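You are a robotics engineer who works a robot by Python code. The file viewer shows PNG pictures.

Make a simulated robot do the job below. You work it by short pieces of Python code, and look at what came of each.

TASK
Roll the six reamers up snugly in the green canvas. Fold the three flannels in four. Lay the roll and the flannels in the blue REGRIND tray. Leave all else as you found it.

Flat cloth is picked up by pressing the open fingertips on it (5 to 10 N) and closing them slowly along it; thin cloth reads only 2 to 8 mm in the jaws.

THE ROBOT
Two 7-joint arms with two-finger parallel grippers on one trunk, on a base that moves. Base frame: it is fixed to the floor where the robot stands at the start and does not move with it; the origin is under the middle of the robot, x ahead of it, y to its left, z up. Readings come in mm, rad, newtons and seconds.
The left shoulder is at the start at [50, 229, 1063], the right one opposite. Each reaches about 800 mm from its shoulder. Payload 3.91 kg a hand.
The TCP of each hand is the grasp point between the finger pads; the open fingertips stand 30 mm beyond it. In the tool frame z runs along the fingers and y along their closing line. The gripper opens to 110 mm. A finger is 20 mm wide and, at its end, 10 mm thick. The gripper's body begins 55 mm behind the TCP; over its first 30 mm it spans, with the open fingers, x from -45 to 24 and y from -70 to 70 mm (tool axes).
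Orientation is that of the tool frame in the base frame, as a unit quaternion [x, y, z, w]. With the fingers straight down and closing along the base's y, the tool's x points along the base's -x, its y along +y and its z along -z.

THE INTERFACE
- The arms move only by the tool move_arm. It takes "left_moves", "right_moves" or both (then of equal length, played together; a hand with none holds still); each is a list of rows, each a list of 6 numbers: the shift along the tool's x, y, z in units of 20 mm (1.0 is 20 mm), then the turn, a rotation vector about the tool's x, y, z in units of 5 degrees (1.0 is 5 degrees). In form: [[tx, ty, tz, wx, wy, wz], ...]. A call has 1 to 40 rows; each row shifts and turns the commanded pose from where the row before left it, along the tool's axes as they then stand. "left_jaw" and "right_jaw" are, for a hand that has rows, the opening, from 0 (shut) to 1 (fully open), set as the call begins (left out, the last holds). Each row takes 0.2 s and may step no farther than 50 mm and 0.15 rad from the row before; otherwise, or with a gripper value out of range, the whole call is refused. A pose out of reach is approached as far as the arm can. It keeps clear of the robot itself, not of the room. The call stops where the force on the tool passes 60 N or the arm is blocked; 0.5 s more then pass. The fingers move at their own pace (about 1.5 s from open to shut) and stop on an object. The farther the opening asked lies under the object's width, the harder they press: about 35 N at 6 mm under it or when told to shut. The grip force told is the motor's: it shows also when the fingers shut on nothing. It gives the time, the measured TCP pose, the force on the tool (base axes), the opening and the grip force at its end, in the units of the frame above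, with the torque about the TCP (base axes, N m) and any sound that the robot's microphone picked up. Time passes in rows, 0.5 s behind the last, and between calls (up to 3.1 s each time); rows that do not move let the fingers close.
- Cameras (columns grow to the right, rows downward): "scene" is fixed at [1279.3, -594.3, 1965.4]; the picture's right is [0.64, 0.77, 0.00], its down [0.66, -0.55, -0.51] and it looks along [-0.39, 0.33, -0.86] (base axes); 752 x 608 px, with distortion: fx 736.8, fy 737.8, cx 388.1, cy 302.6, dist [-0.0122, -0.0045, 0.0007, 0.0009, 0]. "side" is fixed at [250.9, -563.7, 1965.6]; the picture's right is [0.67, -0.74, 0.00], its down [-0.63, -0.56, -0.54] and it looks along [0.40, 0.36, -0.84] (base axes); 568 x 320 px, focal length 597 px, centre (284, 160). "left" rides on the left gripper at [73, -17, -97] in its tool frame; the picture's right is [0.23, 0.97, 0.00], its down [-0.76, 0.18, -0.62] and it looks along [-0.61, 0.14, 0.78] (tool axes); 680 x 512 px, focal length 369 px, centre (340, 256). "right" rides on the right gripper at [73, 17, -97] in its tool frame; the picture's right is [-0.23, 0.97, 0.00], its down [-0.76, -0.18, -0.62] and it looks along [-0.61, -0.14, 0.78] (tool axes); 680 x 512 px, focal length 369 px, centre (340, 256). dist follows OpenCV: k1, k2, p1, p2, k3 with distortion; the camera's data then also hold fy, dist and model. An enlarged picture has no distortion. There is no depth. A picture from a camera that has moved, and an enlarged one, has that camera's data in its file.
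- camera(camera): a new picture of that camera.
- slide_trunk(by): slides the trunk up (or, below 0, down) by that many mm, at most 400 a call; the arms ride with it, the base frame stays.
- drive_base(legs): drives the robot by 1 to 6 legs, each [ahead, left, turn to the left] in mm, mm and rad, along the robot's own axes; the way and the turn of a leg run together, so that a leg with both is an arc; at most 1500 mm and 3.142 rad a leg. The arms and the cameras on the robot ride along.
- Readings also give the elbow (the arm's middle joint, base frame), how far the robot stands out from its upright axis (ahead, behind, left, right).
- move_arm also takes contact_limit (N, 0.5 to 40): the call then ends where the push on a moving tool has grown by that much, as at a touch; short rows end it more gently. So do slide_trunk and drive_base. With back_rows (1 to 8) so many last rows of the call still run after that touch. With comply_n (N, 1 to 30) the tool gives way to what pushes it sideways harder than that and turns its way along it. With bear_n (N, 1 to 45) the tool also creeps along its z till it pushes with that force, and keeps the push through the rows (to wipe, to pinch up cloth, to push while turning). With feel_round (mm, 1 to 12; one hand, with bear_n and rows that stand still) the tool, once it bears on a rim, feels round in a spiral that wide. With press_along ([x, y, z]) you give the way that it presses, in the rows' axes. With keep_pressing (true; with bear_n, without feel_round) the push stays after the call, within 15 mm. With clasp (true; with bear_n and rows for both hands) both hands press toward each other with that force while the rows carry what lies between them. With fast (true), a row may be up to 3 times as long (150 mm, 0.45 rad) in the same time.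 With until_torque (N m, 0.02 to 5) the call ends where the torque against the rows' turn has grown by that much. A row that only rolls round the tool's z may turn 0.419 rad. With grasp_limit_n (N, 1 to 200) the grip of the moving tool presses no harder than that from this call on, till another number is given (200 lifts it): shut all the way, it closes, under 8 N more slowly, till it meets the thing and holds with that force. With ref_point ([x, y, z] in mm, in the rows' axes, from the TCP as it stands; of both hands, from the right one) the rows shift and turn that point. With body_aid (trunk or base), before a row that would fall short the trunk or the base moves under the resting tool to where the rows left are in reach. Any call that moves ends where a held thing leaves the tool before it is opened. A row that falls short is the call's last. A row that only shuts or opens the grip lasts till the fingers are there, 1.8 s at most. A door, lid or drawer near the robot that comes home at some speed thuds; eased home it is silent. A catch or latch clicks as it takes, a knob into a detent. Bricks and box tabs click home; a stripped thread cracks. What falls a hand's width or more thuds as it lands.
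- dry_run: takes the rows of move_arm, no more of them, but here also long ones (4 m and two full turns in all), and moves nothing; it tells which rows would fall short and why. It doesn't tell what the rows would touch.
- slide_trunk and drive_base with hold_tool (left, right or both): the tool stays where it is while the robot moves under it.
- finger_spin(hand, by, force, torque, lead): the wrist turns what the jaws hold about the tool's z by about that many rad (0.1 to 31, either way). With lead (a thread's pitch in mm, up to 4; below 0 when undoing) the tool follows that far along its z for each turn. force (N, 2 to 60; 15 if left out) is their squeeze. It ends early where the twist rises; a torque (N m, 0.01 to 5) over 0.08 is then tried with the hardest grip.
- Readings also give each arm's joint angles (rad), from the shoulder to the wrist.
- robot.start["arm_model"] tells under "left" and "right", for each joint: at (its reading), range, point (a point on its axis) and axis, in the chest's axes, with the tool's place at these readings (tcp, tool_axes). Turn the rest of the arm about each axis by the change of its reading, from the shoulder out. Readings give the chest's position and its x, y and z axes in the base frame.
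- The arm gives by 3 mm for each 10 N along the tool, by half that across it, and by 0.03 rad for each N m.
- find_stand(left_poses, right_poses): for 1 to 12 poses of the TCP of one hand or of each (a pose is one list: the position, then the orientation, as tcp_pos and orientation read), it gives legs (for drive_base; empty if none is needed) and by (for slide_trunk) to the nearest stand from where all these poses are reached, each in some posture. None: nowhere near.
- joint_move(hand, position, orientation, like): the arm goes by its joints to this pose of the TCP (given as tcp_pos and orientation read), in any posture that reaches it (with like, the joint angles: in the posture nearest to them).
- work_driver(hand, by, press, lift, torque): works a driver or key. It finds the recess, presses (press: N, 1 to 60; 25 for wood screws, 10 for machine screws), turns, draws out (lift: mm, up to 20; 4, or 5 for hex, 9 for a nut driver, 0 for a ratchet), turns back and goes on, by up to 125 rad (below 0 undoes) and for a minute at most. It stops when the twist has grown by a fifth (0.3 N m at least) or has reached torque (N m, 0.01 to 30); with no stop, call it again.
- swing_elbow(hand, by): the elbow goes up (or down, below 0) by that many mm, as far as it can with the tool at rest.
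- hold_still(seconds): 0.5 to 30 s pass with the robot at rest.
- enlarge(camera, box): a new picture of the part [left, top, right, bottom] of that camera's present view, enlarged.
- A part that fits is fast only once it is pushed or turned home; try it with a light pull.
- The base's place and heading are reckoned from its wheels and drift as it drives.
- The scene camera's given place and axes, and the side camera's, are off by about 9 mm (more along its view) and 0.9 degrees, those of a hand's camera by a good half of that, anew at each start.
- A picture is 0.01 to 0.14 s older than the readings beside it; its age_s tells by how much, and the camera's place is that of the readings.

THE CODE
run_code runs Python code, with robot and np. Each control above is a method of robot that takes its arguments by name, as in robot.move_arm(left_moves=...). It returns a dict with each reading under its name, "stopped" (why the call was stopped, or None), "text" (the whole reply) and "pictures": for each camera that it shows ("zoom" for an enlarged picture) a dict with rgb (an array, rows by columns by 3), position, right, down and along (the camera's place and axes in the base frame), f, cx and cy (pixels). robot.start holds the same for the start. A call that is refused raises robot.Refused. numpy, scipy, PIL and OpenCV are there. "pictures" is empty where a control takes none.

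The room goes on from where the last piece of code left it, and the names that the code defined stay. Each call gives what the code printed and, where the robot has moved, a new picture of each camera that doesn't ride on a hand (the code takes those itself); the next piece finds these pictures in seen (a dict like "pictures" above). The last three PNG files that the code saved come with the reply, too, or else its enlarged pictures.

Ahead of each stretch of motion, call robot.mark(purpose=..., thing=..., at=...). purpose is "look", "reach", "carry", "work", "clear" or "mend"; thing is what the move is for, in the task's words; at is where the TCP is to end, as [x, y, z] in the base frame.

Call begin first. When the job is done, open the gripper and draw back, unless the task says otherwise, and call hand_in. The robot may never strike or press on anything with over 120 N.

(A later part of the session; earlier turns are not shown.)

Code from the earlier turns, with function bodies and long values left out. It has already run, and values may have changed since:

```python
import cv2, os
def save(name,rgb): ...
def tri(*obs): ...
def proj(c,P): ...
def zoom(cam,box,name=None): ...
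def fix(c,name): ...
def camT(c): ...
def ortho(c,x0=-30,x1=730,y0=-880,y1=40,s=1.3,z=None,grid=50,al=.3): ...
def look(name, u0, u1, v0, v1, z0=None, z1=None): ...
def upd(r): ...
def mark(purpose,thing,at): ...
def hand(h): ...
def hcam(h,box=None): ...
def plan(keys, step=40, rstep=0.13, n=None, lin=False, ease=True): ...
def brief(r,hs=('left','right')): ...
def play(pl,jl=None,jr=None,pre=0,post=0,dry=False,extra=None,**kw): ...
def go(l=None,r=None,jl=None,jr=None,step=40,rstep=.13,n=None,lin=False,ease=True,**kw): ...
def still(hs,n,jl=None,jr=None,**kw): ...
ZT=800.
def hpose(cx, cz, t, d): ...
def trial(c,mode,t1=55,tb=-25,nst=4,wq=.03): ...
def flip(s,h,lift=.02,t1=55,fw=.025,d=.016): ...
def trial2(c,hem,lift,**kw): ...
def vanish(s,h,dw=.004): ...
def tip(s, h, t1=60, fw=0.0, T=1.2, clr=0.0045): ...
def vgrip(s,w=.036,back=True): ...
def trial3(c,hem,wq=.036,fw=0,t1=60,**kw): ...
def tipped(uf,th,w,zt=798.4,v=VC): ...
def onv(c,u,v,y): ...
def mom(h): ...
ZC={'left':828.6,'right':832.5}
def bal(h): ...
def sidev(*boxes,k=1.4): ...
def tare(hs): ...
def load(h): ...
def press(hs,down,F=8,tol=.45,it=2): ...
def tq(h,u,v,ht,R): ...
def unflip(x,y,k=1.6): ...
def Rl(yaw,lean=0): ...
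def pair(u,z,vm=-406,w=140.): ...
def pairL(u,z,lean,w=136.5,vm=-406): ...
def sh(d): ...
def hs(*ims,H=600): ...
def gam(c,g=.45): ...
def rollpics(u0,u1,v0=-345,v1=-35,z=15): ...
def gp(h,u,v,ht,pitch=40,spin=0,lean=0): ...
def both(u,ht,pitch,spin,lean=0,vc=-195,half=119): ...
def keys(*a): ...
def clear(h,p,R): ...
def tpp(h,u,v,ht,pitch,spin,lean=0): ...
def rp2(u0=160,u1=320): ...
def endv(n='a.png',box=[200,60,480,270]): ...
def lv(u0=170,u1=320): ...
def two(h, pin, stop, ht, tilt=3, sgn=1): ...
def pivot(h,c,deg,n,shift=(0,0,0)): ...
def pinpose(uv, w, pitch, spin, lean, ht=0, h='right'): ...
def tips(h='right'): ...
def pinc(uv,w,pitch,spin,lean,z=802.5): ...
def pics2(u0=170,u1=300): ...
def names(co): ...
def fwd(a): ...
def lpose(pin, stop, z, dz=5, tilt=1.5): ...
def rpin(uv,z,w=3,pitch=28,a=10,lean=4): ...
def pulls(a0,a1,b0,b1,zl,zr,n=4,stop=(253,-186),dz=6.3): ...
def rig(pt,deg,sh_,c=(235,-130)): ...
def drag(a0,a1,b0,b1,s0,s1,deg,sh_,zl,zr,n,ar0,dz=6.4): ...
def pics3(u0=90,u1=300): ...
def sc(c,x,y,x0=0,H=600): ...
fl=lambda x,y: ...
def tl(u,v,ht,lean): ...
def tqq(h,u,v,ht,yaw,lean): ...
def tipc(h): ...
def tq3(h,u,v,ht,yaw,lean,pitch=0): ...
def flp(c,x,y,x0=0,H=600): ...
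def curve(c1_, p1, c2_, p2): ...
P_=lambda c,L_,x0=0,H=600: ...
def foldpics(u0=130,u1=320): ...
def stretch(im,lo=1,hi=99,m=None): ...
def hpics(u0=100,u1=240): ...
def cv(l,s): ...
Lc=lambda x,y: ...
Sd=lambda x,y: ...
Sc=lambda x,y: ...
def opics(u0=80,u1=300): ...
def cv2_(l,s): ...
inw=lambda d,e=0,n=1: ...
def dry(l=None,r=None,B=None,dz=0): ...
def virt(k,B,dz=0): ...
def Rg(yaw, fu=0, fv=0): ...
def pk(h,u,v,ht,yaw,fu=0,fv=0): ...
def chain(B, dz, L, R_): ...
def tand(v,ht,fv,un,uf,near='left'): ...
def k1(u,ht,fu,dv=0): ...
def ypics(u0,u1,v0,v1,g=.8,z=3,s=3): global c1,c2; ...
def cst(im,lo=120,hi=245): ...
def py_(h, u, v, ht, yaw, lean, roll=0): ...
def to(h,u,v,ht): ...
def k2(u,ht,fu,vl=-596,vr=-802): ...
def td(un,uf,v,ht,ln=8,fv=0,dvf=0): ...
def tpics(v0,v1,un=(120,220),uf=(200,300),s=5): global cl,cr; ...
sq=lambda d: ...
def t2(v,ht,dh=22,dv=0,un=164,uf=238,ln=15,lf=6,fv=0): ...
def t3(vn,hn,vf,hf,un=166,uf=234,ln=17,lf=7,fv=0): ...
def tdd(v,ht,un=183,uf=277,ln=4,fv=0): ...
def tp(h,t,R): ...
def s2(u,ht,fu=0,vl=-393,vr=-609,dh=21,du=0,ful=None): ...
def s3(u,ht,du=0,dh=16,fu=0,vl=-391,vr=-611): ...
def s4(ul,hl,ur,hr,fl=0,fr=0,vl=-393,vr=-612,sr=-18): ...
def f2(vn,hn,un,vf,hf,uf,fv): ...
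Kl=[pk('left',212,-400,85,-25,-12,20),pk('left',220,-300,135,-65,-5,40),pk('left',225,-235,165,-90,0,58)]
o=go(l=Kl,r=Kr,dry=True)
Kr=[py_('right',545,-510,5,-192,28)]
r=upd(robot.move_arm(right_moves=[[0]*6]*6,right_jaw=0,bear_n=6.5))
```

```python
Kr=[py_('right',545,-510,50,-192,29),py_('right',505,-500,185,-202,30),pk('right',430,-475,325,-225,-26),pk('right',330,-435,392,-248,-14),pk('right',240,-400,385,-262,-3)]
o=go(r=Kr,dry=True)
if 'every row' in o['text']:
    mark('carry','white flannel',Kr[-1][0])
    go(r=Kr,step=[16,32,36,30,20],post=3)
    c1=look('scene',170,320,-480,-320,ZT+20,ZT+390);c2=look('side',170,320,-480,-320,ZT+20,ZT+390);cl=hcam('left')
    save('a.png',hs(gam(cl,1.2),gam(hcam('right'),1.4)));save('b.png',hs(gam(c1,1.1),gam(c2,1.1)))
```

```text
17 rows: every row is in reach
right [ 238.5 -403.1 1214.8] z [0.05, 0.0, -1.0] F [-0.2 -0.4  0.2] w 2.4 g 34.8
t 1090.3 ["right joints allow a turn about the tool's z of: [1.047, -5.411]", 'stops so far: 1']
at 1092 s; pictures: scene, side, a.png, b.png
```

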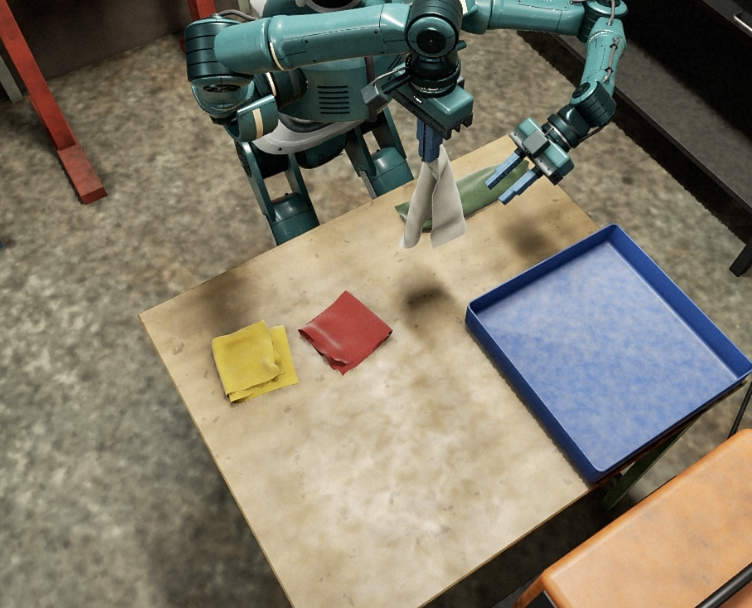

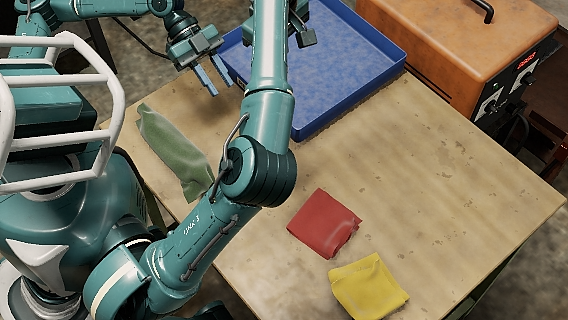

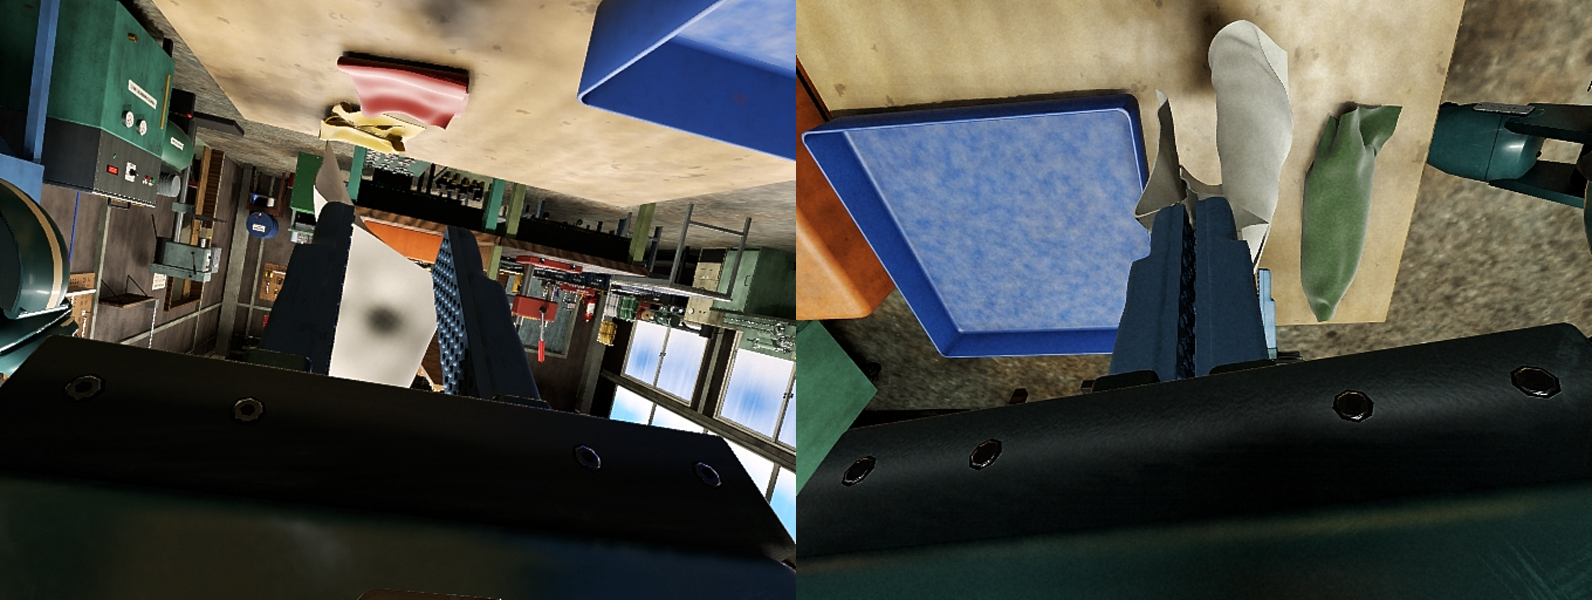

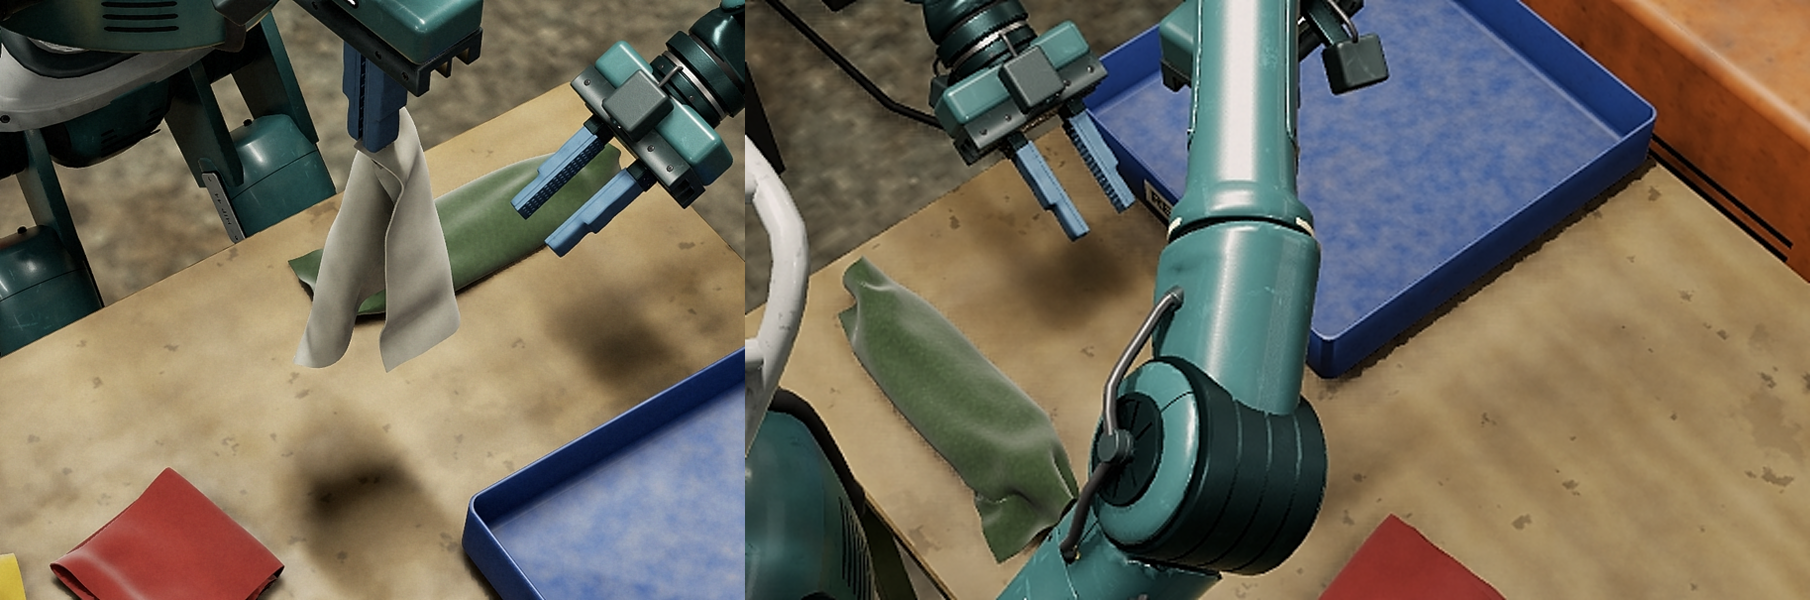

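```python
c1=camT(fix(zoom('scene',[370,140,505,260]),'scene'));cl=hcam('left',[240,100,420,340]);cr=hcam('right',[260,0,460,240])
save('a.png',hs(gam(c1,1.0),H=900));save('b.png',hs(gam(cl,1.1),gam(cr,1.1)))
```

```text
at 1094 s; pictures: a.png, b.png
```

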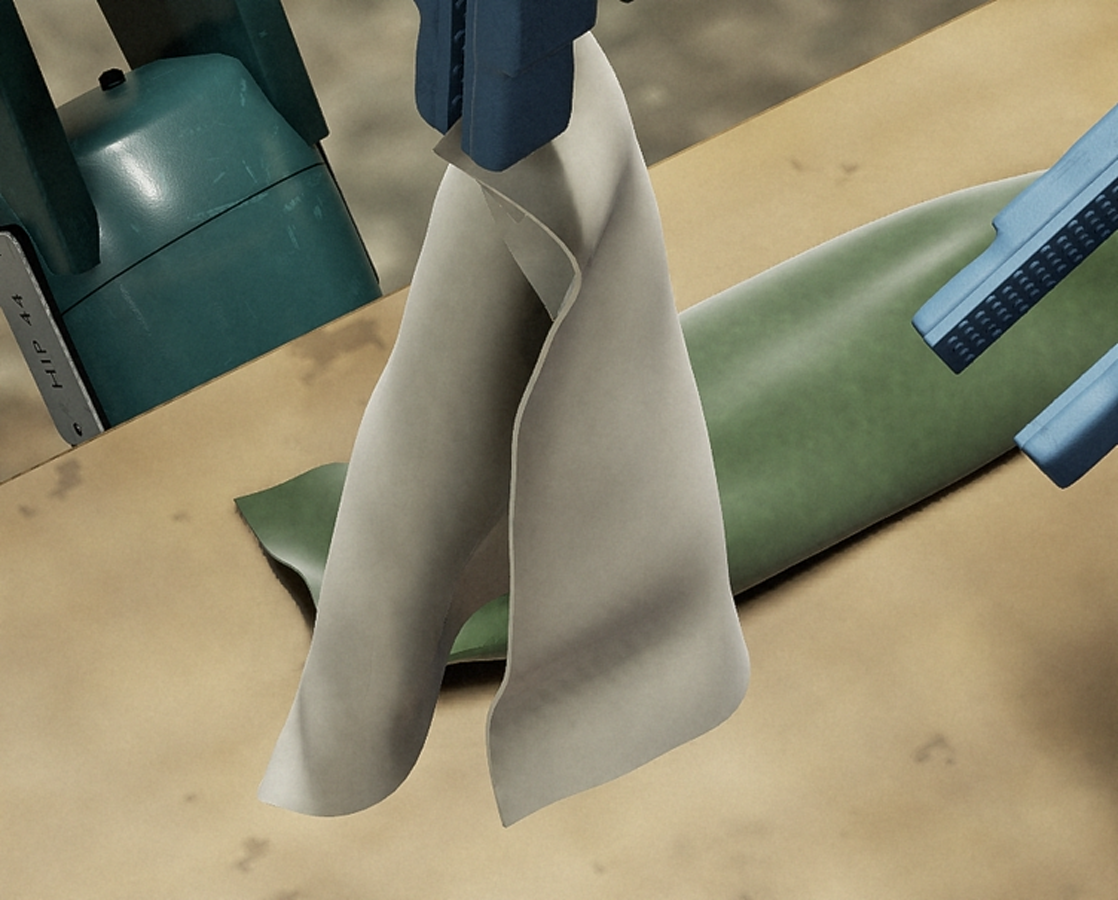

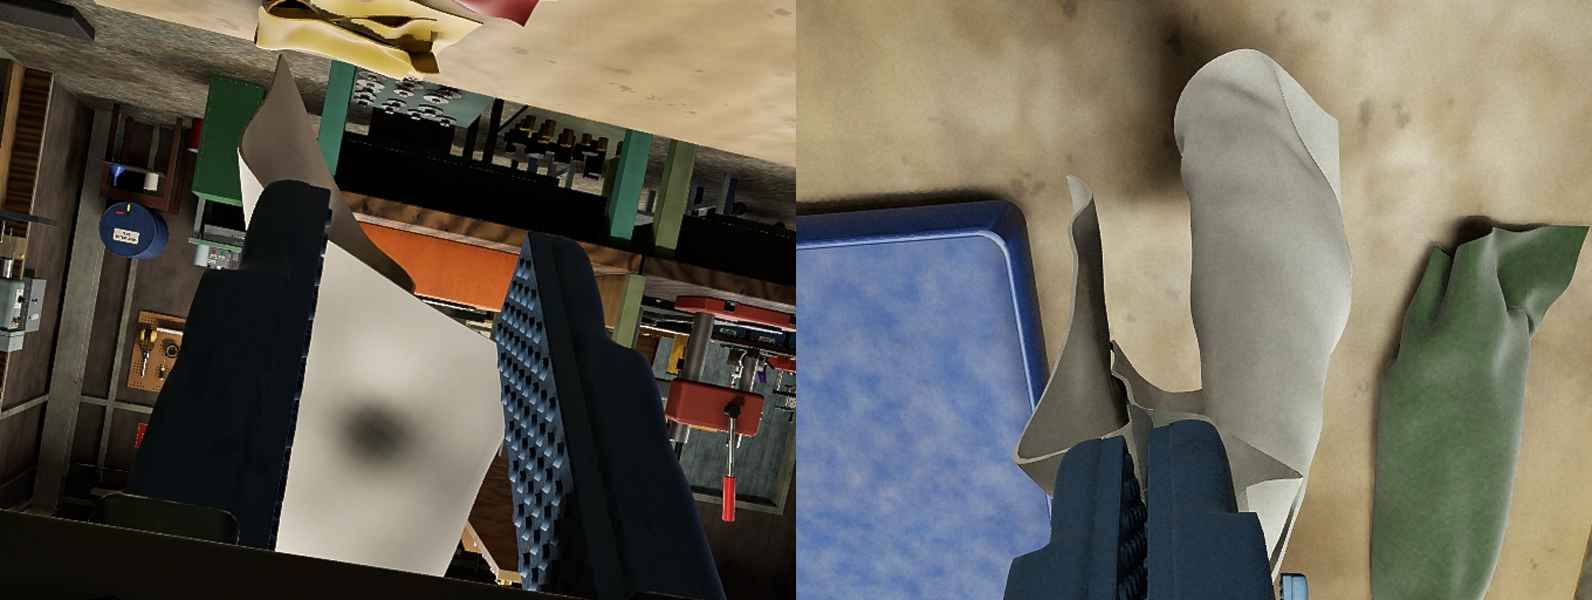

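```python
for n,o in [('B',(sc(c1,505,826,0,900),sc(cr,1068,175,796))),('X s-r',(sc(c1,260,797,0,900),sc(cr,1338,122,796))),('X s-l',(sc(c1,260,797,0,900),sc(cl,280,55))),('X r-l',(sc(cr,1338,122,796),sc(cl,280,55))),('lobe s-l',(sc(c1,747,690,0,900),sc(cl,497,345))),('curl',(sc(c1,400,785,0,900),sc(cr,1190,85,796))),('l2',(sc(cr,1352,290,796),sc(cl,240,150))),('X2',(sc(c1,260,797,0,900),sc(cr,1262,55,796)))]:
    p,e=tri(*o);print(n,np.round(p-[0,0,ZT]),e)
print(tipc('right'))
c2=look('side',170,320,-480,-320,ZT+20,ZT+250);save('a.png',gam(c2,1.0))
```

```text
B [ 275. -406.  196.] [1.7, 1.7]
X s-r [ 178. -399.   89.] [2.8, 2.8]
X s-l [ 186. -408.  106.] [1.2, 1.2]
X r-l [ 183. -400.  109.] [2.0, 2.0]
lobe s-l [ 263. -332.  184.] [3.1, 3.1]
curl [ 239. -417.  176.] [9.2, 9.2]
l2 [ 180. -349.  147.] [2.2, 2.2]
X2 [ 212. -427.  150.] [1.6, 1.6]
[ 240.  -403.   382.3]
at 1094 s; pictures: a.png
```

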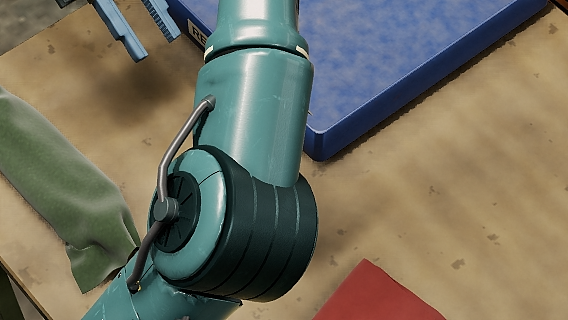

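```python
Rl=Rg(-90,0,77);pL,RL=hand('left')
Kr=[pk('right',250,-403,385,-205,-3),pk('right',258,-403,385,-145,-3),pk('right',262,-403,385,-108,-3),pk('right',262,-403,385,-102,-3)]
Kl=[tp('left',(228,-245,180),Rg(-90,0,63)),tp('left',(231,-260,195),Rg(-90,0,70)),tp('left',(233,-300,205),Rg(-90,0,75)),tp('left',(234,-330,208),Rl)]
o=go(l=Kl,r=Kr,dry=True)
if 'every row' in o['text']:
    mark('reach','white flannel: second corner',Kl[-1][0])
    go(l=Kl,r=Kr,step=[24,24,20,12],post=3)
    print(tipc('left'))
```

```text
25 rows: every row is in reach
left [ 233.7 -300.5 1014.4] z [-0.0, -0.97, -0.23] F [ 0.4 -0.2  0.9] w 30.0 g 0.1
right [ 260.6 -402.9 1217.8] z [0.05, 0.0, -1.0] F [-0.3 -0.2  0.2] w 2.4 g 35.3
t 1100.2 ["left joints allow a turn about the tool's z of: [2.269, -4.363]", "right joints allow a turn about the tool's z of: [3.84, -2.443]", 'stops so far: 1']
[ 233.7 -329.7  209. ]
at 1100 s; pictures: scene, side
```

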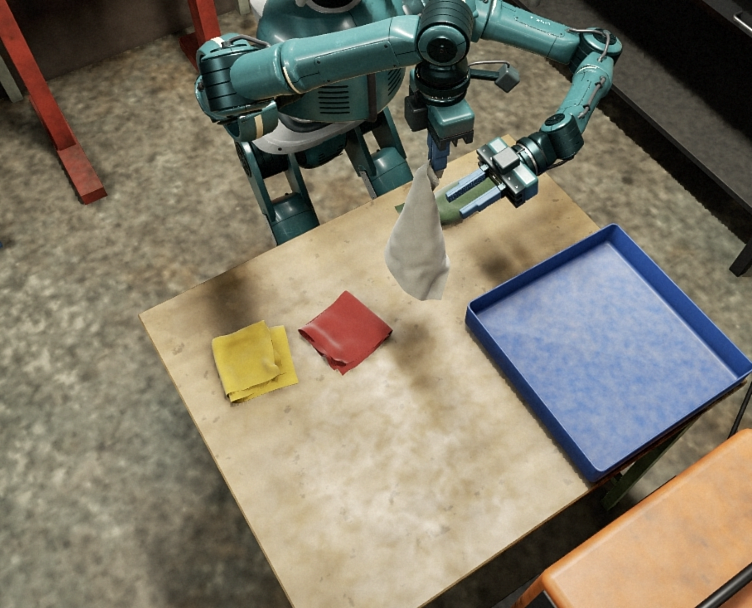

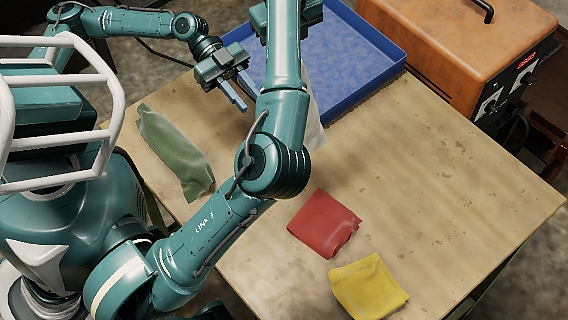

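```python
c1=look('scene',190,290,-440,-320,ZT+150,ZT+240);c2=look('side',190,290,-440,-320,ZT+150,ZT+240);cl=hcam('left',[200,40,480,280]);cr=hcam('right',[230,0,480,200])
save('a.png',hs(gam(cl,1.1),gam(cr,1.2)));save('b.png',hs(gam(c1,1.1),gam(c2,1.1)))
```

```text
at 1101 s; pictures: a.png, b.png
```

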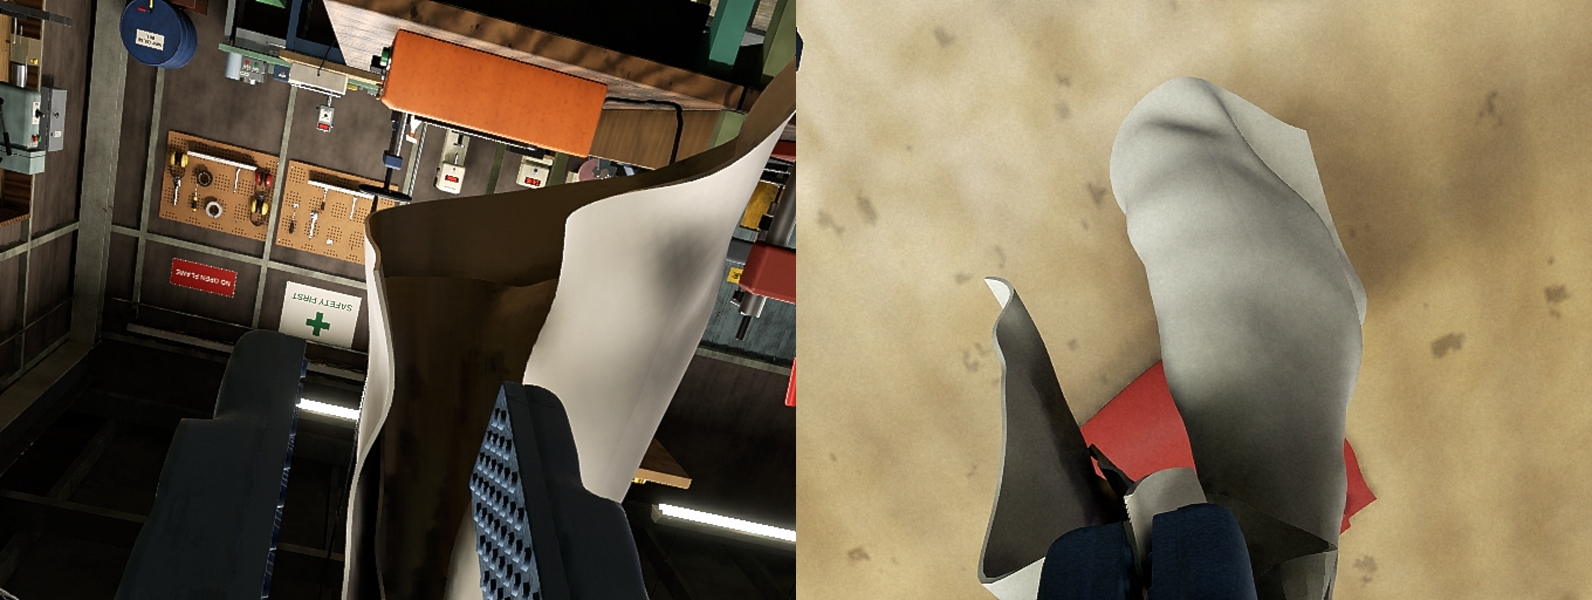

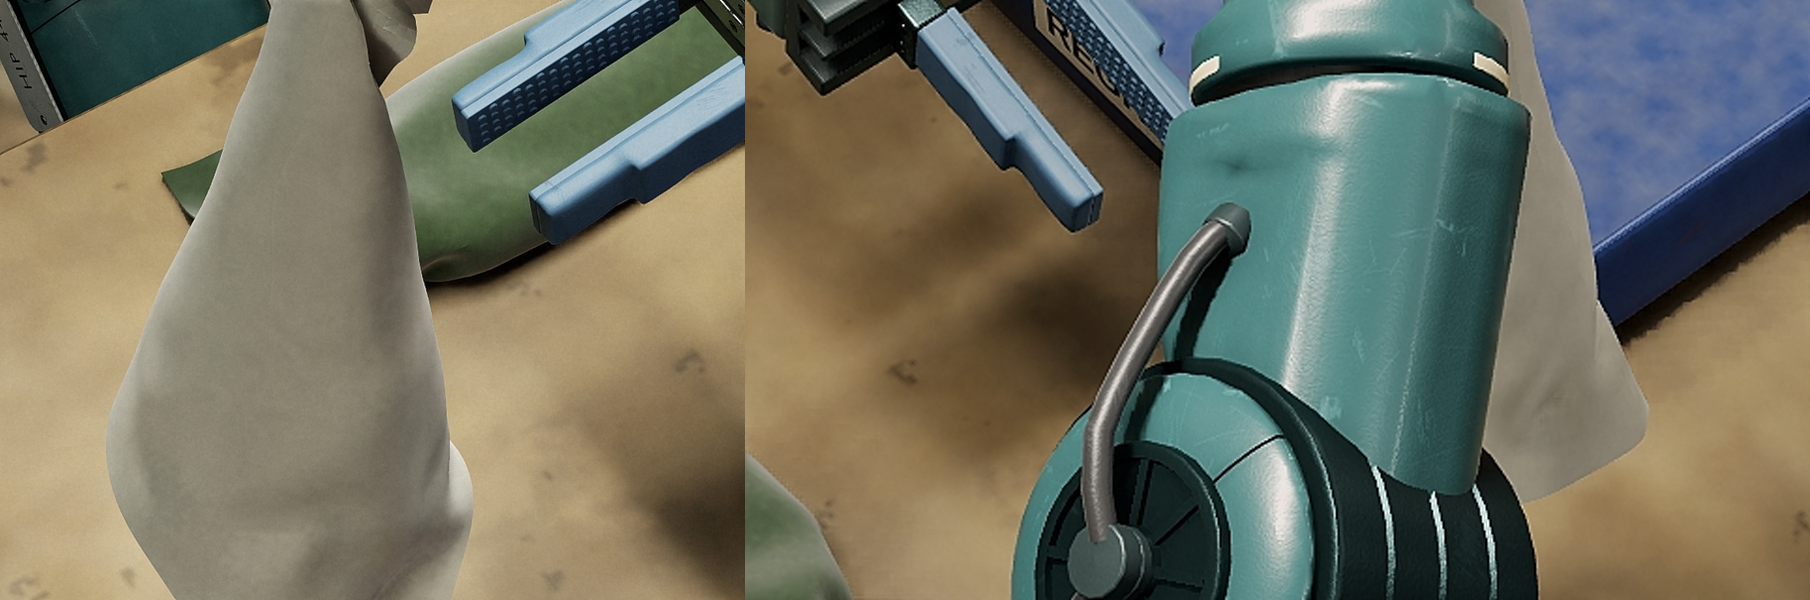

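```python
print(tipc('left'),tipc('right'))
print(tri(sc(cl,377,268),sc(cr,985,279,796)))
import inspect
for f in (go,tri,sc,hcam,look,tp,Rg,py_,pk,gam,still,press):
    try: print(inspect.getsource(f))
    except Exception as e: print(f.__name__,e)
c1=hcam('left'); c2=hcam('right')
save(hs(gam(c1,1.3),gam(c2,1.3),H=600))
```

```text
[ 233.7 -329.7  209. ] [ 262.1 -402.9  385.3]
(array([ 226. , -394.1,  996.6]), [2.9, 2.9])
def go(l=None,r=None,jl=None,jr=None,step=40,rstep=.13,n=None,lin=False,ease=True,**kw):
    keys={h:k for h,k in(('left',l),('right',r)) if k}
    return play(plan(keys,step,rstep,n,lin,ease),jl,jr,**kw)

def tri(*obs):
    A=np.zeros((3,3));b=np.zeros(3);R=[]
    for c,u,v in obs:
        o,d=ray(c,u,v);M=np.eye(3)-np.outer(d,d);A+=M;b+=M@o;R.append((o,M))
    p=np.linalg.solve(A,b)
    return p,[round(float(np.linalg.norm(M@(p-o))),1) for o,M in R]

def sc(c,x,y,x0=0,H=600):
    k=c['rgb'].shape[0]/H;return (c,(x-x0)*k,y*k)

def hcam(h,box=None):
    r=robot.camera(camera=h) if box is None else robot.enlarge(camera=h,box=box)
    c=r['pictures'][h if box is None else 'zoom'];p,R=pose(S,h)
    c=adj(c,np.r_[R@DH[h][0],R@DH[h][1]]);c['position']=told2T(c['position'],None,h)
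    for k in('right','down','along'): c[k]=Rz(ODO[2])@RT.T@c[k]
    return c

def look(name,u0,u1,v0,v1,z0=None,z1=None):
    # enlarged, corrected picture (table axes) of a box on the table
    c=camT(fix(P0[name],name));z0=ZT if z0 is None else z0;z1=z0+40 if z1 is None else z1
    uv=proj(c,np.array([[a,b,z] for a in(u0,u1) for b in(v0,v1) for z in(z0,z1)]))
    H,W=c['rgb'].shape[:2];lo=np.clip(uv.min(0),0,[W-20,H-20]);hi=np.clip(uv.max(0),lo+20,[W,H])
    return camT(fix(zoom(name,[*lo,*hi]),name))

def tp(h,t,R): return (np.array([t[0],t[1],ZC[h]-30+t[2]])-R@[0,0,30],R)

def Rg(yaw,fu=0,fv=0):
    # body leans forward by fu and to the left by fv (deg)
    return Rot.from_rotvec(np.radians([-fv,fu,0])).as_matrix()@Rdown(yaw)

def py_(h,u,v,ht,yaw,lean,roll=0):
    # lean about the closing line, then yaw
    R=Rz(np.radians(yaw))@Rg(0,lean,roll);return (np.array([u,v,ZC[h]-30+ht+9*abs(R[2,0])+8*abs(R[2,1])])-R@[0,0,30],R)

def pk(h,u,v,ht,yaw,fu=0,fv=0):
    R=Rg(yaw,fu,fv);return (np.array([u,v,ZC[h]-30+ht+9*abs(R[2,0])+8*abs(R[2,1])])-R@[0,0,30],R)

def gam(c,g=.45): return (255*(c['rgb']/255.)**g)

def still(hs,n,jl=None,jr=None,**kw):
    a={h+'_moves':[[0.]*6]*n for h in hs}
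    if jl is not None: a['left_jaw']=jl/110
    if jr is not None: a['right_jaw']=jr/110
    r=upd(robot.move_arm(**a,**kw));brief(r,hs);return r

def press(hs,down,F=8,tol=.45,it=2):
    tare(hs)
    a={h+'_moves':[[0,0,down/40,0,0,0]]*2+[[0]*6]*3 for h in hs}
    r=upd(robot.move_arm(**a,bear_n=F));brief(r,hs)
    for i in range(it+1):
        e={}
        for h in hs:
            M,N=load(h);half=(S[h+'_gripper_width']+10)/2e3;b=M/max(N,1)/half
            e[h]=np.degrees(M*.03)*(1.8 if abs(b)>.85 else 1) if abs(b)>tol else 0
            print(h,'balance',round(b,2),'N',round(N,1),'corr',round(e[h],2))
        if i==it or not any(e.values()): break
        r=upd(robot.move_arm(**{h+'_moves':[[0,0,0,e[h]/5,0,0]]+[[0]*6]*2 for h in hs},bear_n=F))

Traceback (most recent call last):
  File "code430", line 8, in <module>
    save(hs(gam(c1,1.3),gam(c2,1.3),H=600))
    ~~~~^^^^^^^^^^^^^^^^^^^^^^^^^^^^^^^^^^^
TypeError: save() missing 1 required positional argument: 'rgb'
at 1101 s; pictures: none, as the robot has not moved
```

```python
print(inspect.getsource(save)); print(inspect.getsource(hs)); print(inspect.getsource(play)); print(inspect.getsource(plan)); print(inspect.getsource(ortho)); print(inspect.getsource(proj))
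def dot(c,pts,g=1.3,r=4):
    import cv2
    im=np.ascontiguousarray(np.clip(gam(c,g),0,255).astype(np.uint8))
    for p in proj(c,np.array(pts,float)): cv2.circle(im,(int(p[0]),int(p[1])),r,(255,0,0),1)
    return im
save('a',hs(dot(c1,[[226,-394,996.6]]),dot(c2,[[226,-394,996.6]]),H=700))
cl=hcam('left',[200,40,480,280]); cr=hcam('right',[230,0,480,200])
save('b',hs(dot(cl,[[226,-394,996.6]]),dot(cr,[[226,-394,996.6]]),H=600))
```

```text
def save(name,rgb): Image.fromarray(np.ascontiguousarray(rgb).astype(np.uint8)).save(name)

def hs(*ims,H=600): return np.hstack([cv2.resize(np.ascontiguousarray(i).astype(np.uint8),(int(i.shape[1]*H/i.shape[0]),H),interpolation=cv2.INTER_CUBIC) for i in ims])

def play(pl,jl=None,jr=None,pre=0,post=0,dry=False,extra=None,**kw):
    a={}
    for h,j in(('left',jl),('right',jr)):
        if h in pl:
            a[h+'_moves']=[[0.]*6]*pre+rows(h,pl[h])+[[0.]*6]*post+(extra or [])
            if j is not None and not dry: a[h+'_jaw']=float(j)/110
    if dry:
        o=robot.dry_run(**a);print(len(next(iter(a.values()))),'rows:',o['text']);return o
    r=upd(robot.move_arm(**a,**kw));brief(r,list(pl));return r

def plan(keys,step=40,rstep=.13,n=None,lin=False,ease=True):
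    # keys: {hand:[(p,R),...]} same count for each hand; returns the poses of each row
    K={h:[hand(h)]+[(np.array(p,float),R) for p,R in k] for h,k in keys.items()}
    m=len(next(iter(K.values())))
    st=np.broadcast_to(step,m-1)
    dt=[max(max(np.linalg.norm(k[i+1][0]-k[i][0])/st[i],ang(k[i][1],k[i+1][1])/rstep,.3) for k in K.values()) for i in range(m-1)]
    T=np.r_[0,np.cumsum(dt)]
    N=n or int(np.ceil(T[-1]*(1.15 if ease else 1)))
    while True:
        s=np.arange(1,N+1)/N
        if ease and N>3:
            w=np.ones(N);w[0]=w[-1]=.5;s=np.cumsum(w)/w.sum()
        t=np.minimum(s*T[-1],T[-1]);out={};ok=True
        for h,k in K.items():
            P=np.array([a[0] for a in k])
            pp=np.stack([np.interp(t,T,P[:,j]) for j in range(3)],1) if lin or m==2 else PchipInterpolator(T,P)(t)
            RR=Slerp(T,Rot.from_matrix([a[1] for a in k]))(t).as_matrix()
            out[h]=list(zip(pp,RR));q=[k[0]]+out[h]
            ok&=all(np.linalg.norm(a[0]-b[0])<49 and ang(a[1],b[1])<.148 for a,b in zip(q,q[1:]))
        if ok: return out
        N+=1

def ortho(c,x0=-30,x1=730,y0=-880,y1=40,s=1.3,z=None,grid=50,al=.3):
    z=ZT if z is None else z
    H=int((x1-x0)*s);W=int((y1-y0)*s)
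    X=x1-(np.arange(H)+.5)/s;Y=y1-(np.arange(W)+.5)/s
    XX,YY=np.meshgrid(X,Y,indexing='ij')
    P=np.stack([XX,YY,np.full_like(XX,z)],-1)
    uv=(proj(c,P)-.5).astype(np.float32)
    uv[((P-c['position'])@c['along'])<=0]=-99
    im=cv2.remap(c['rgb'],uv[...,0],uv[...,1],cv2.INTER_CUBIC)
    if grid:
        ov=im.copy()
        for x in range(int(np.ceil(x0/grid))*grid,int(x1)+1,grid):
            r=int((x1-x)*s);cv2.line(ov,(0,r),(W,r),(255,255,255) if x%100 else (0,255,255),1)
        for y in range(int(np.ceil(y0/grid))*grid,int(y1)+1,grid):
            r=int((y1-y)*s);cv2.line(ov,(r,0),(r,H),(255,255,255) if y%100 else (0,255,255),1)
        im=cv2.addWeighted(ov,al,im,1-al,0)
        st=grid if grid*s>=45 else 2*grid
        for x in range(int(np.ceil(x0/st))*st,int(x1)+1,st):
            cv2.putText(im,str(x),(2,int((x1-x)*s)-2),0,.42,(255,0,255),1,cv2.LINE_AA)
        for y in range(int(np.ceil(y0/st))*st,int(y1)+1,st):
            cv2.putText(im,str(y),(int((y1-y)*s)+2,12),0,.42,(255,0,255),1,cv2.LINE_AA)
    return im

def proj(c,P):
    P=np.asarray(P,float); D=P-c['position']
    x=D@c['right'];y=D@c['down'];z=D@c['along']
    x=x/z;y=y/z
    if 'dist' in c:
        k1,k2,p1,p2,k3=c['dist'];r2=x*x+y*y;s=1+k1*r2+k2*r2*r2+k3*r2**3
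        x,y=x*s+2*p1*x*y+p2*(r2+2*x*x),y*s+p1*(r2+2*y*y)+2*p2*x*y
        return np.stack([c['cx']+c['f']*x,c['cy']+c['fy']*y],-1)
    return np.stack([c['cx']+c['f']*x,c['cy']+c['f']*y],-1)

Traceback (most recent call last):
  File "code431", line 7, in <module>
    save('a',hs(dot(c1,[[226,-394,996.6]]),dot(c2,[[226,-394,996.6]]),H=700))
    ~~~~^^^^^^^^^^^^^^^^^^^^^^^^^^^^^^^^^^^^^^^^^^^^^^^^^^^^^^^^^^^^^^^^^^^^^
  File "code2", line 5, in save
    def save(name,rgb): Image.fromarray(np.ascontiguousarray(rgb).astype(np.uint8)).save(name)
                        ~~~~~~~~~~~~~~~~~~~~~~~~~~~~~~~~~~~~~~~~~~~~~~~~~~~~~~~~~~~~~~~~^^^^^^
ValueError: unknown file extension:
at 1101 s; pictures: none, as the robot has not moved
```

```python
save('a.png',hs(dot(c1,[[226,-394,996.6]]),dot(c2,[[226,-394,996.6]]),H=700))
cl=hcam('left',[200,40,480,280]); cr=hcam('right',[230,0,480,200])
save('b.png',hs(dot(cl,[[226,-394,996.6]]),dot(cr,[[226,-394,996.6]]),H=600))
a=look('scene',120,330,-520,-280,ZT+50,ZT+400); b=look('side',120,330,-520,-280,ZT+50,ZT+400)
save('c.png',hs(dot(a,[[226,-394,996.6]]),dot(b,[[226,-394,996.6]]),H=600))
```

```text
at 1101 s; pictures: a.png, b.png, c.png
```

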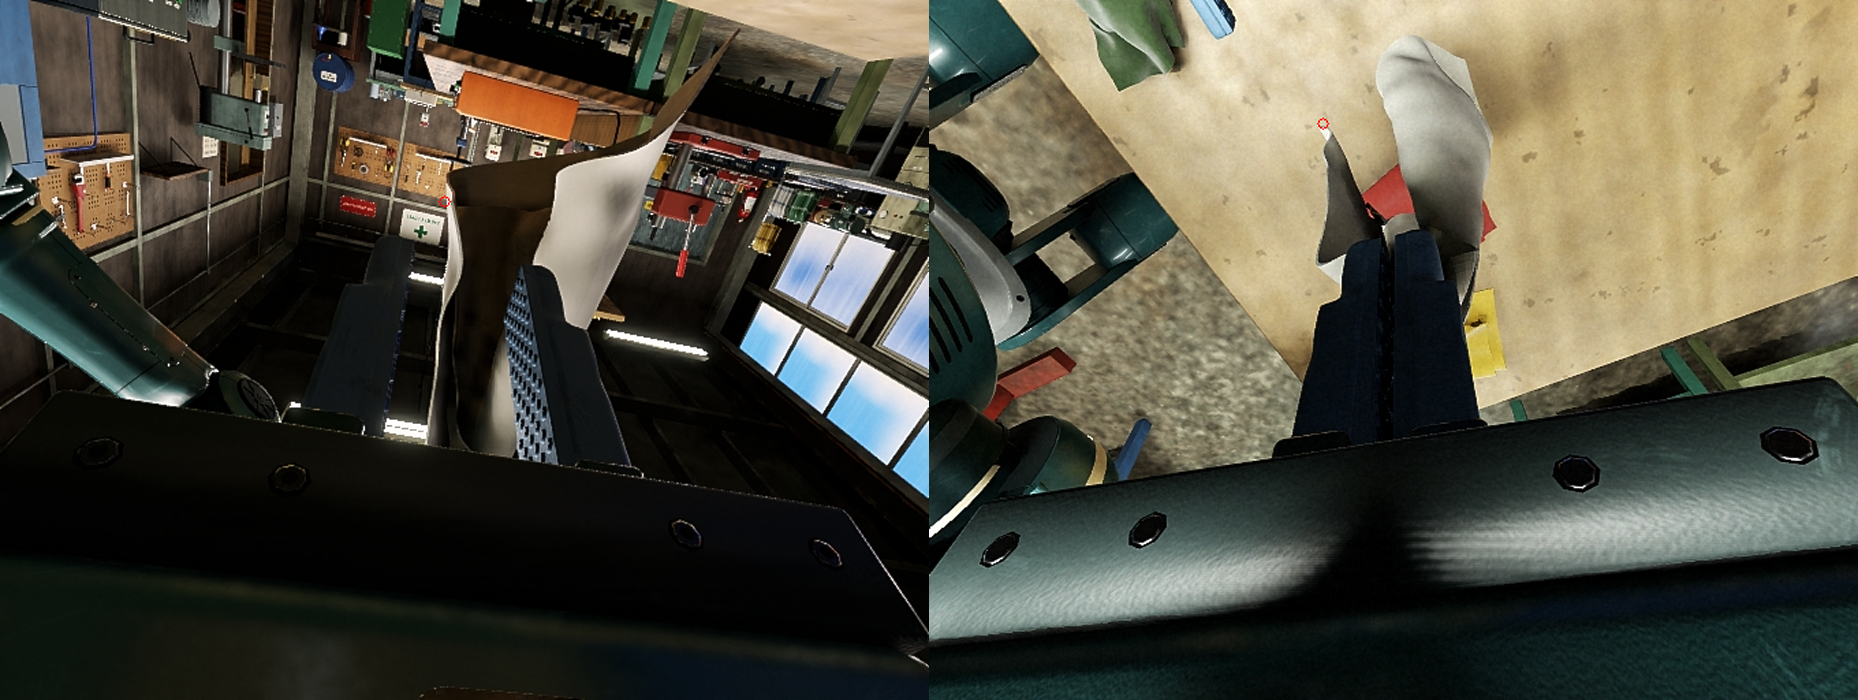

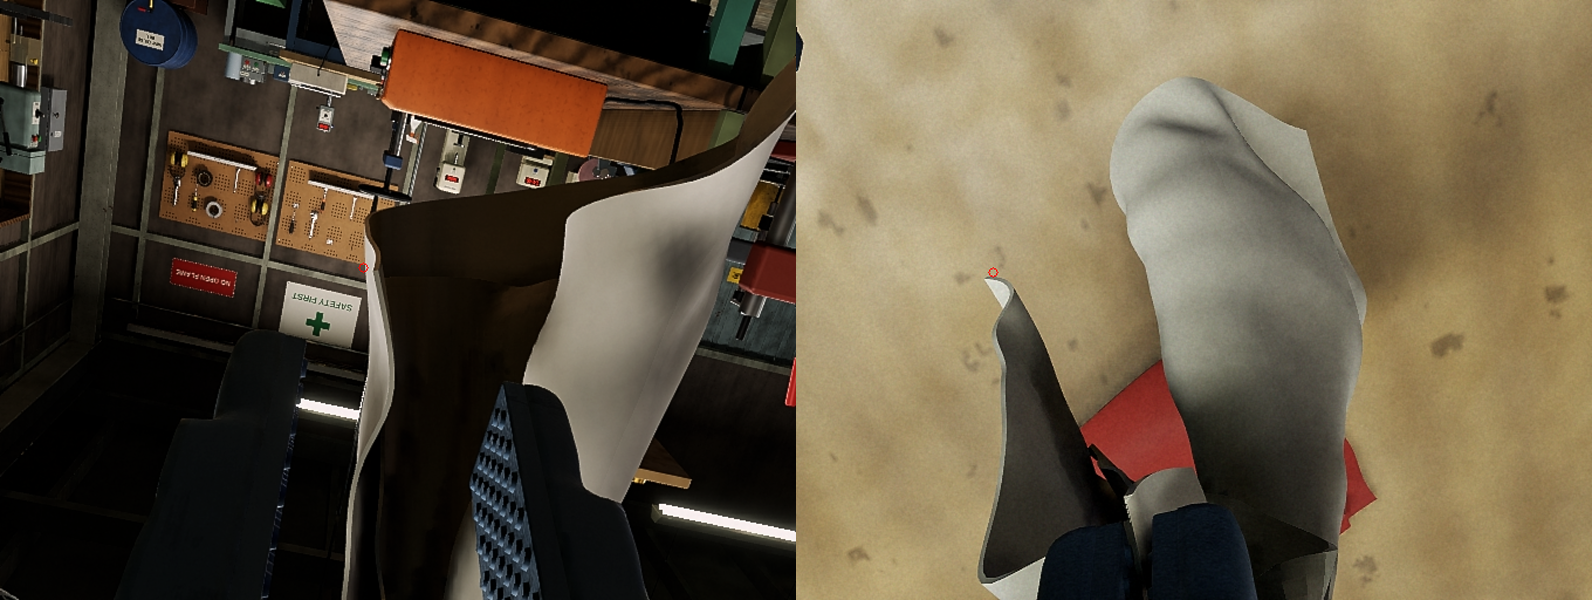

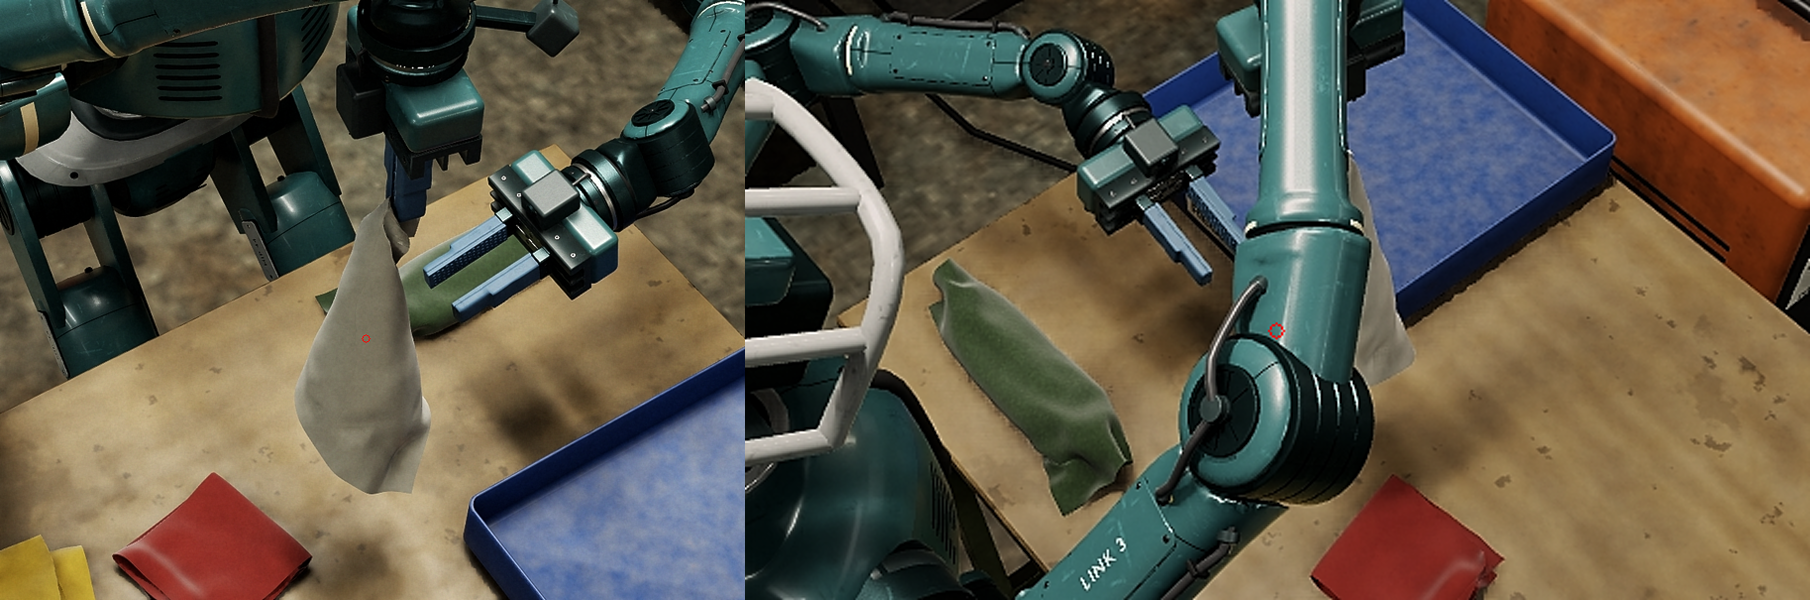

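```python
pL,RL=tp('left',(230,-412,205),Rg(-90,0,77))
mark('reach','white flannel',pL)
r=go(l=[(pL,RL)],jl=26,step=18)
print(tipc('left'))
cl=hcam('left',[200,80,480,360]); cr=hcam('right',[230,0,480,200])
save('b.png',hs(gam(cl,1.0),gam(cr,1.3),H=600))
```

```text
left [ 230.  -382.7 1010.4] z [-0.0, -0.97, -0.22] F [0.4 0.1 0.6] w 26.1 g 0.0
t 1102.6 ["left joints allow a turn about the tool's z of: [2.443, -4.189]", 'stops so far: 1']
[ 229.9 -411.9  205.1]
at 1103 s; pictures: scene, side, b.png
```

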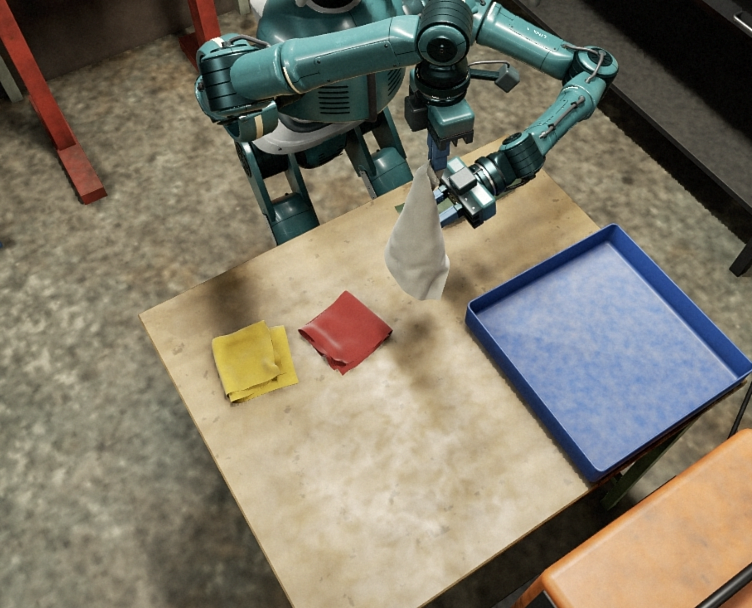

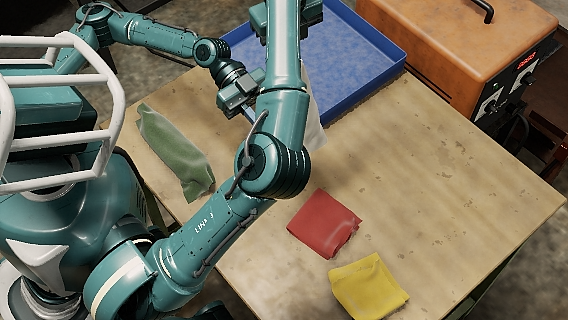

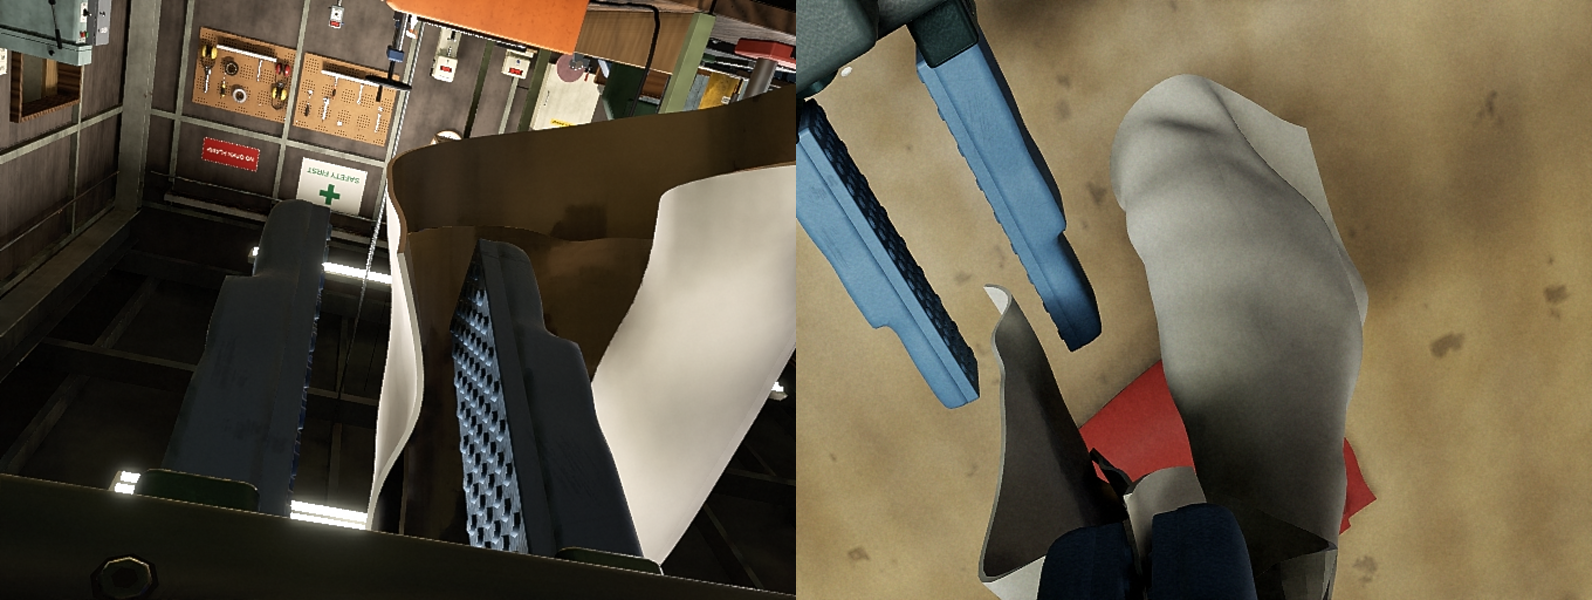

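```python
for q in [(405,252),(408,235),(390,190),(392,165)]:
    print(q,tri(sc(cl,*q),sc(cr,986,286,796)), tri(sc(cl,*q),sc(cr,1005,287,796)))
print('left tip in right cam', proj(cr,np.array([[230,-412,ZC['left']-30+205]]))*600/cr['rgb'].shape[0]+[796,0])
z=hcam('left',[280,140,400,300]); save('a.png',hs(gam(z,.7),H=800))
```

```text
(405, 252) (array([ 224.7, -395.7,  996. ]), [2.5, 2.5]) (array([ 227.1, -398.3,  996.3]), [0.4, 0.4])
(408, 235) (array([ 224.4, -396.1,  993.2]), [2.7, 2.7]) (array([ 226.8, -398.8,  993.5]), [0.6, 0.6])
(390, 190) (array([ 221.5, -397.5,  986.7]), [1.2, 1.2]) (array([ 224. , -400.1,  986.8]), [1.0, 1.0])
(392, 165) (array([ 220.9, -398.1,  982.8]), [1.3, 1.3]) (array([ 223.3, -400.8,  982.9]), [0.9, 0.9])
left tip in right cam [[1039.1  336.3]]
at 1103 s; pictures: a.png
```

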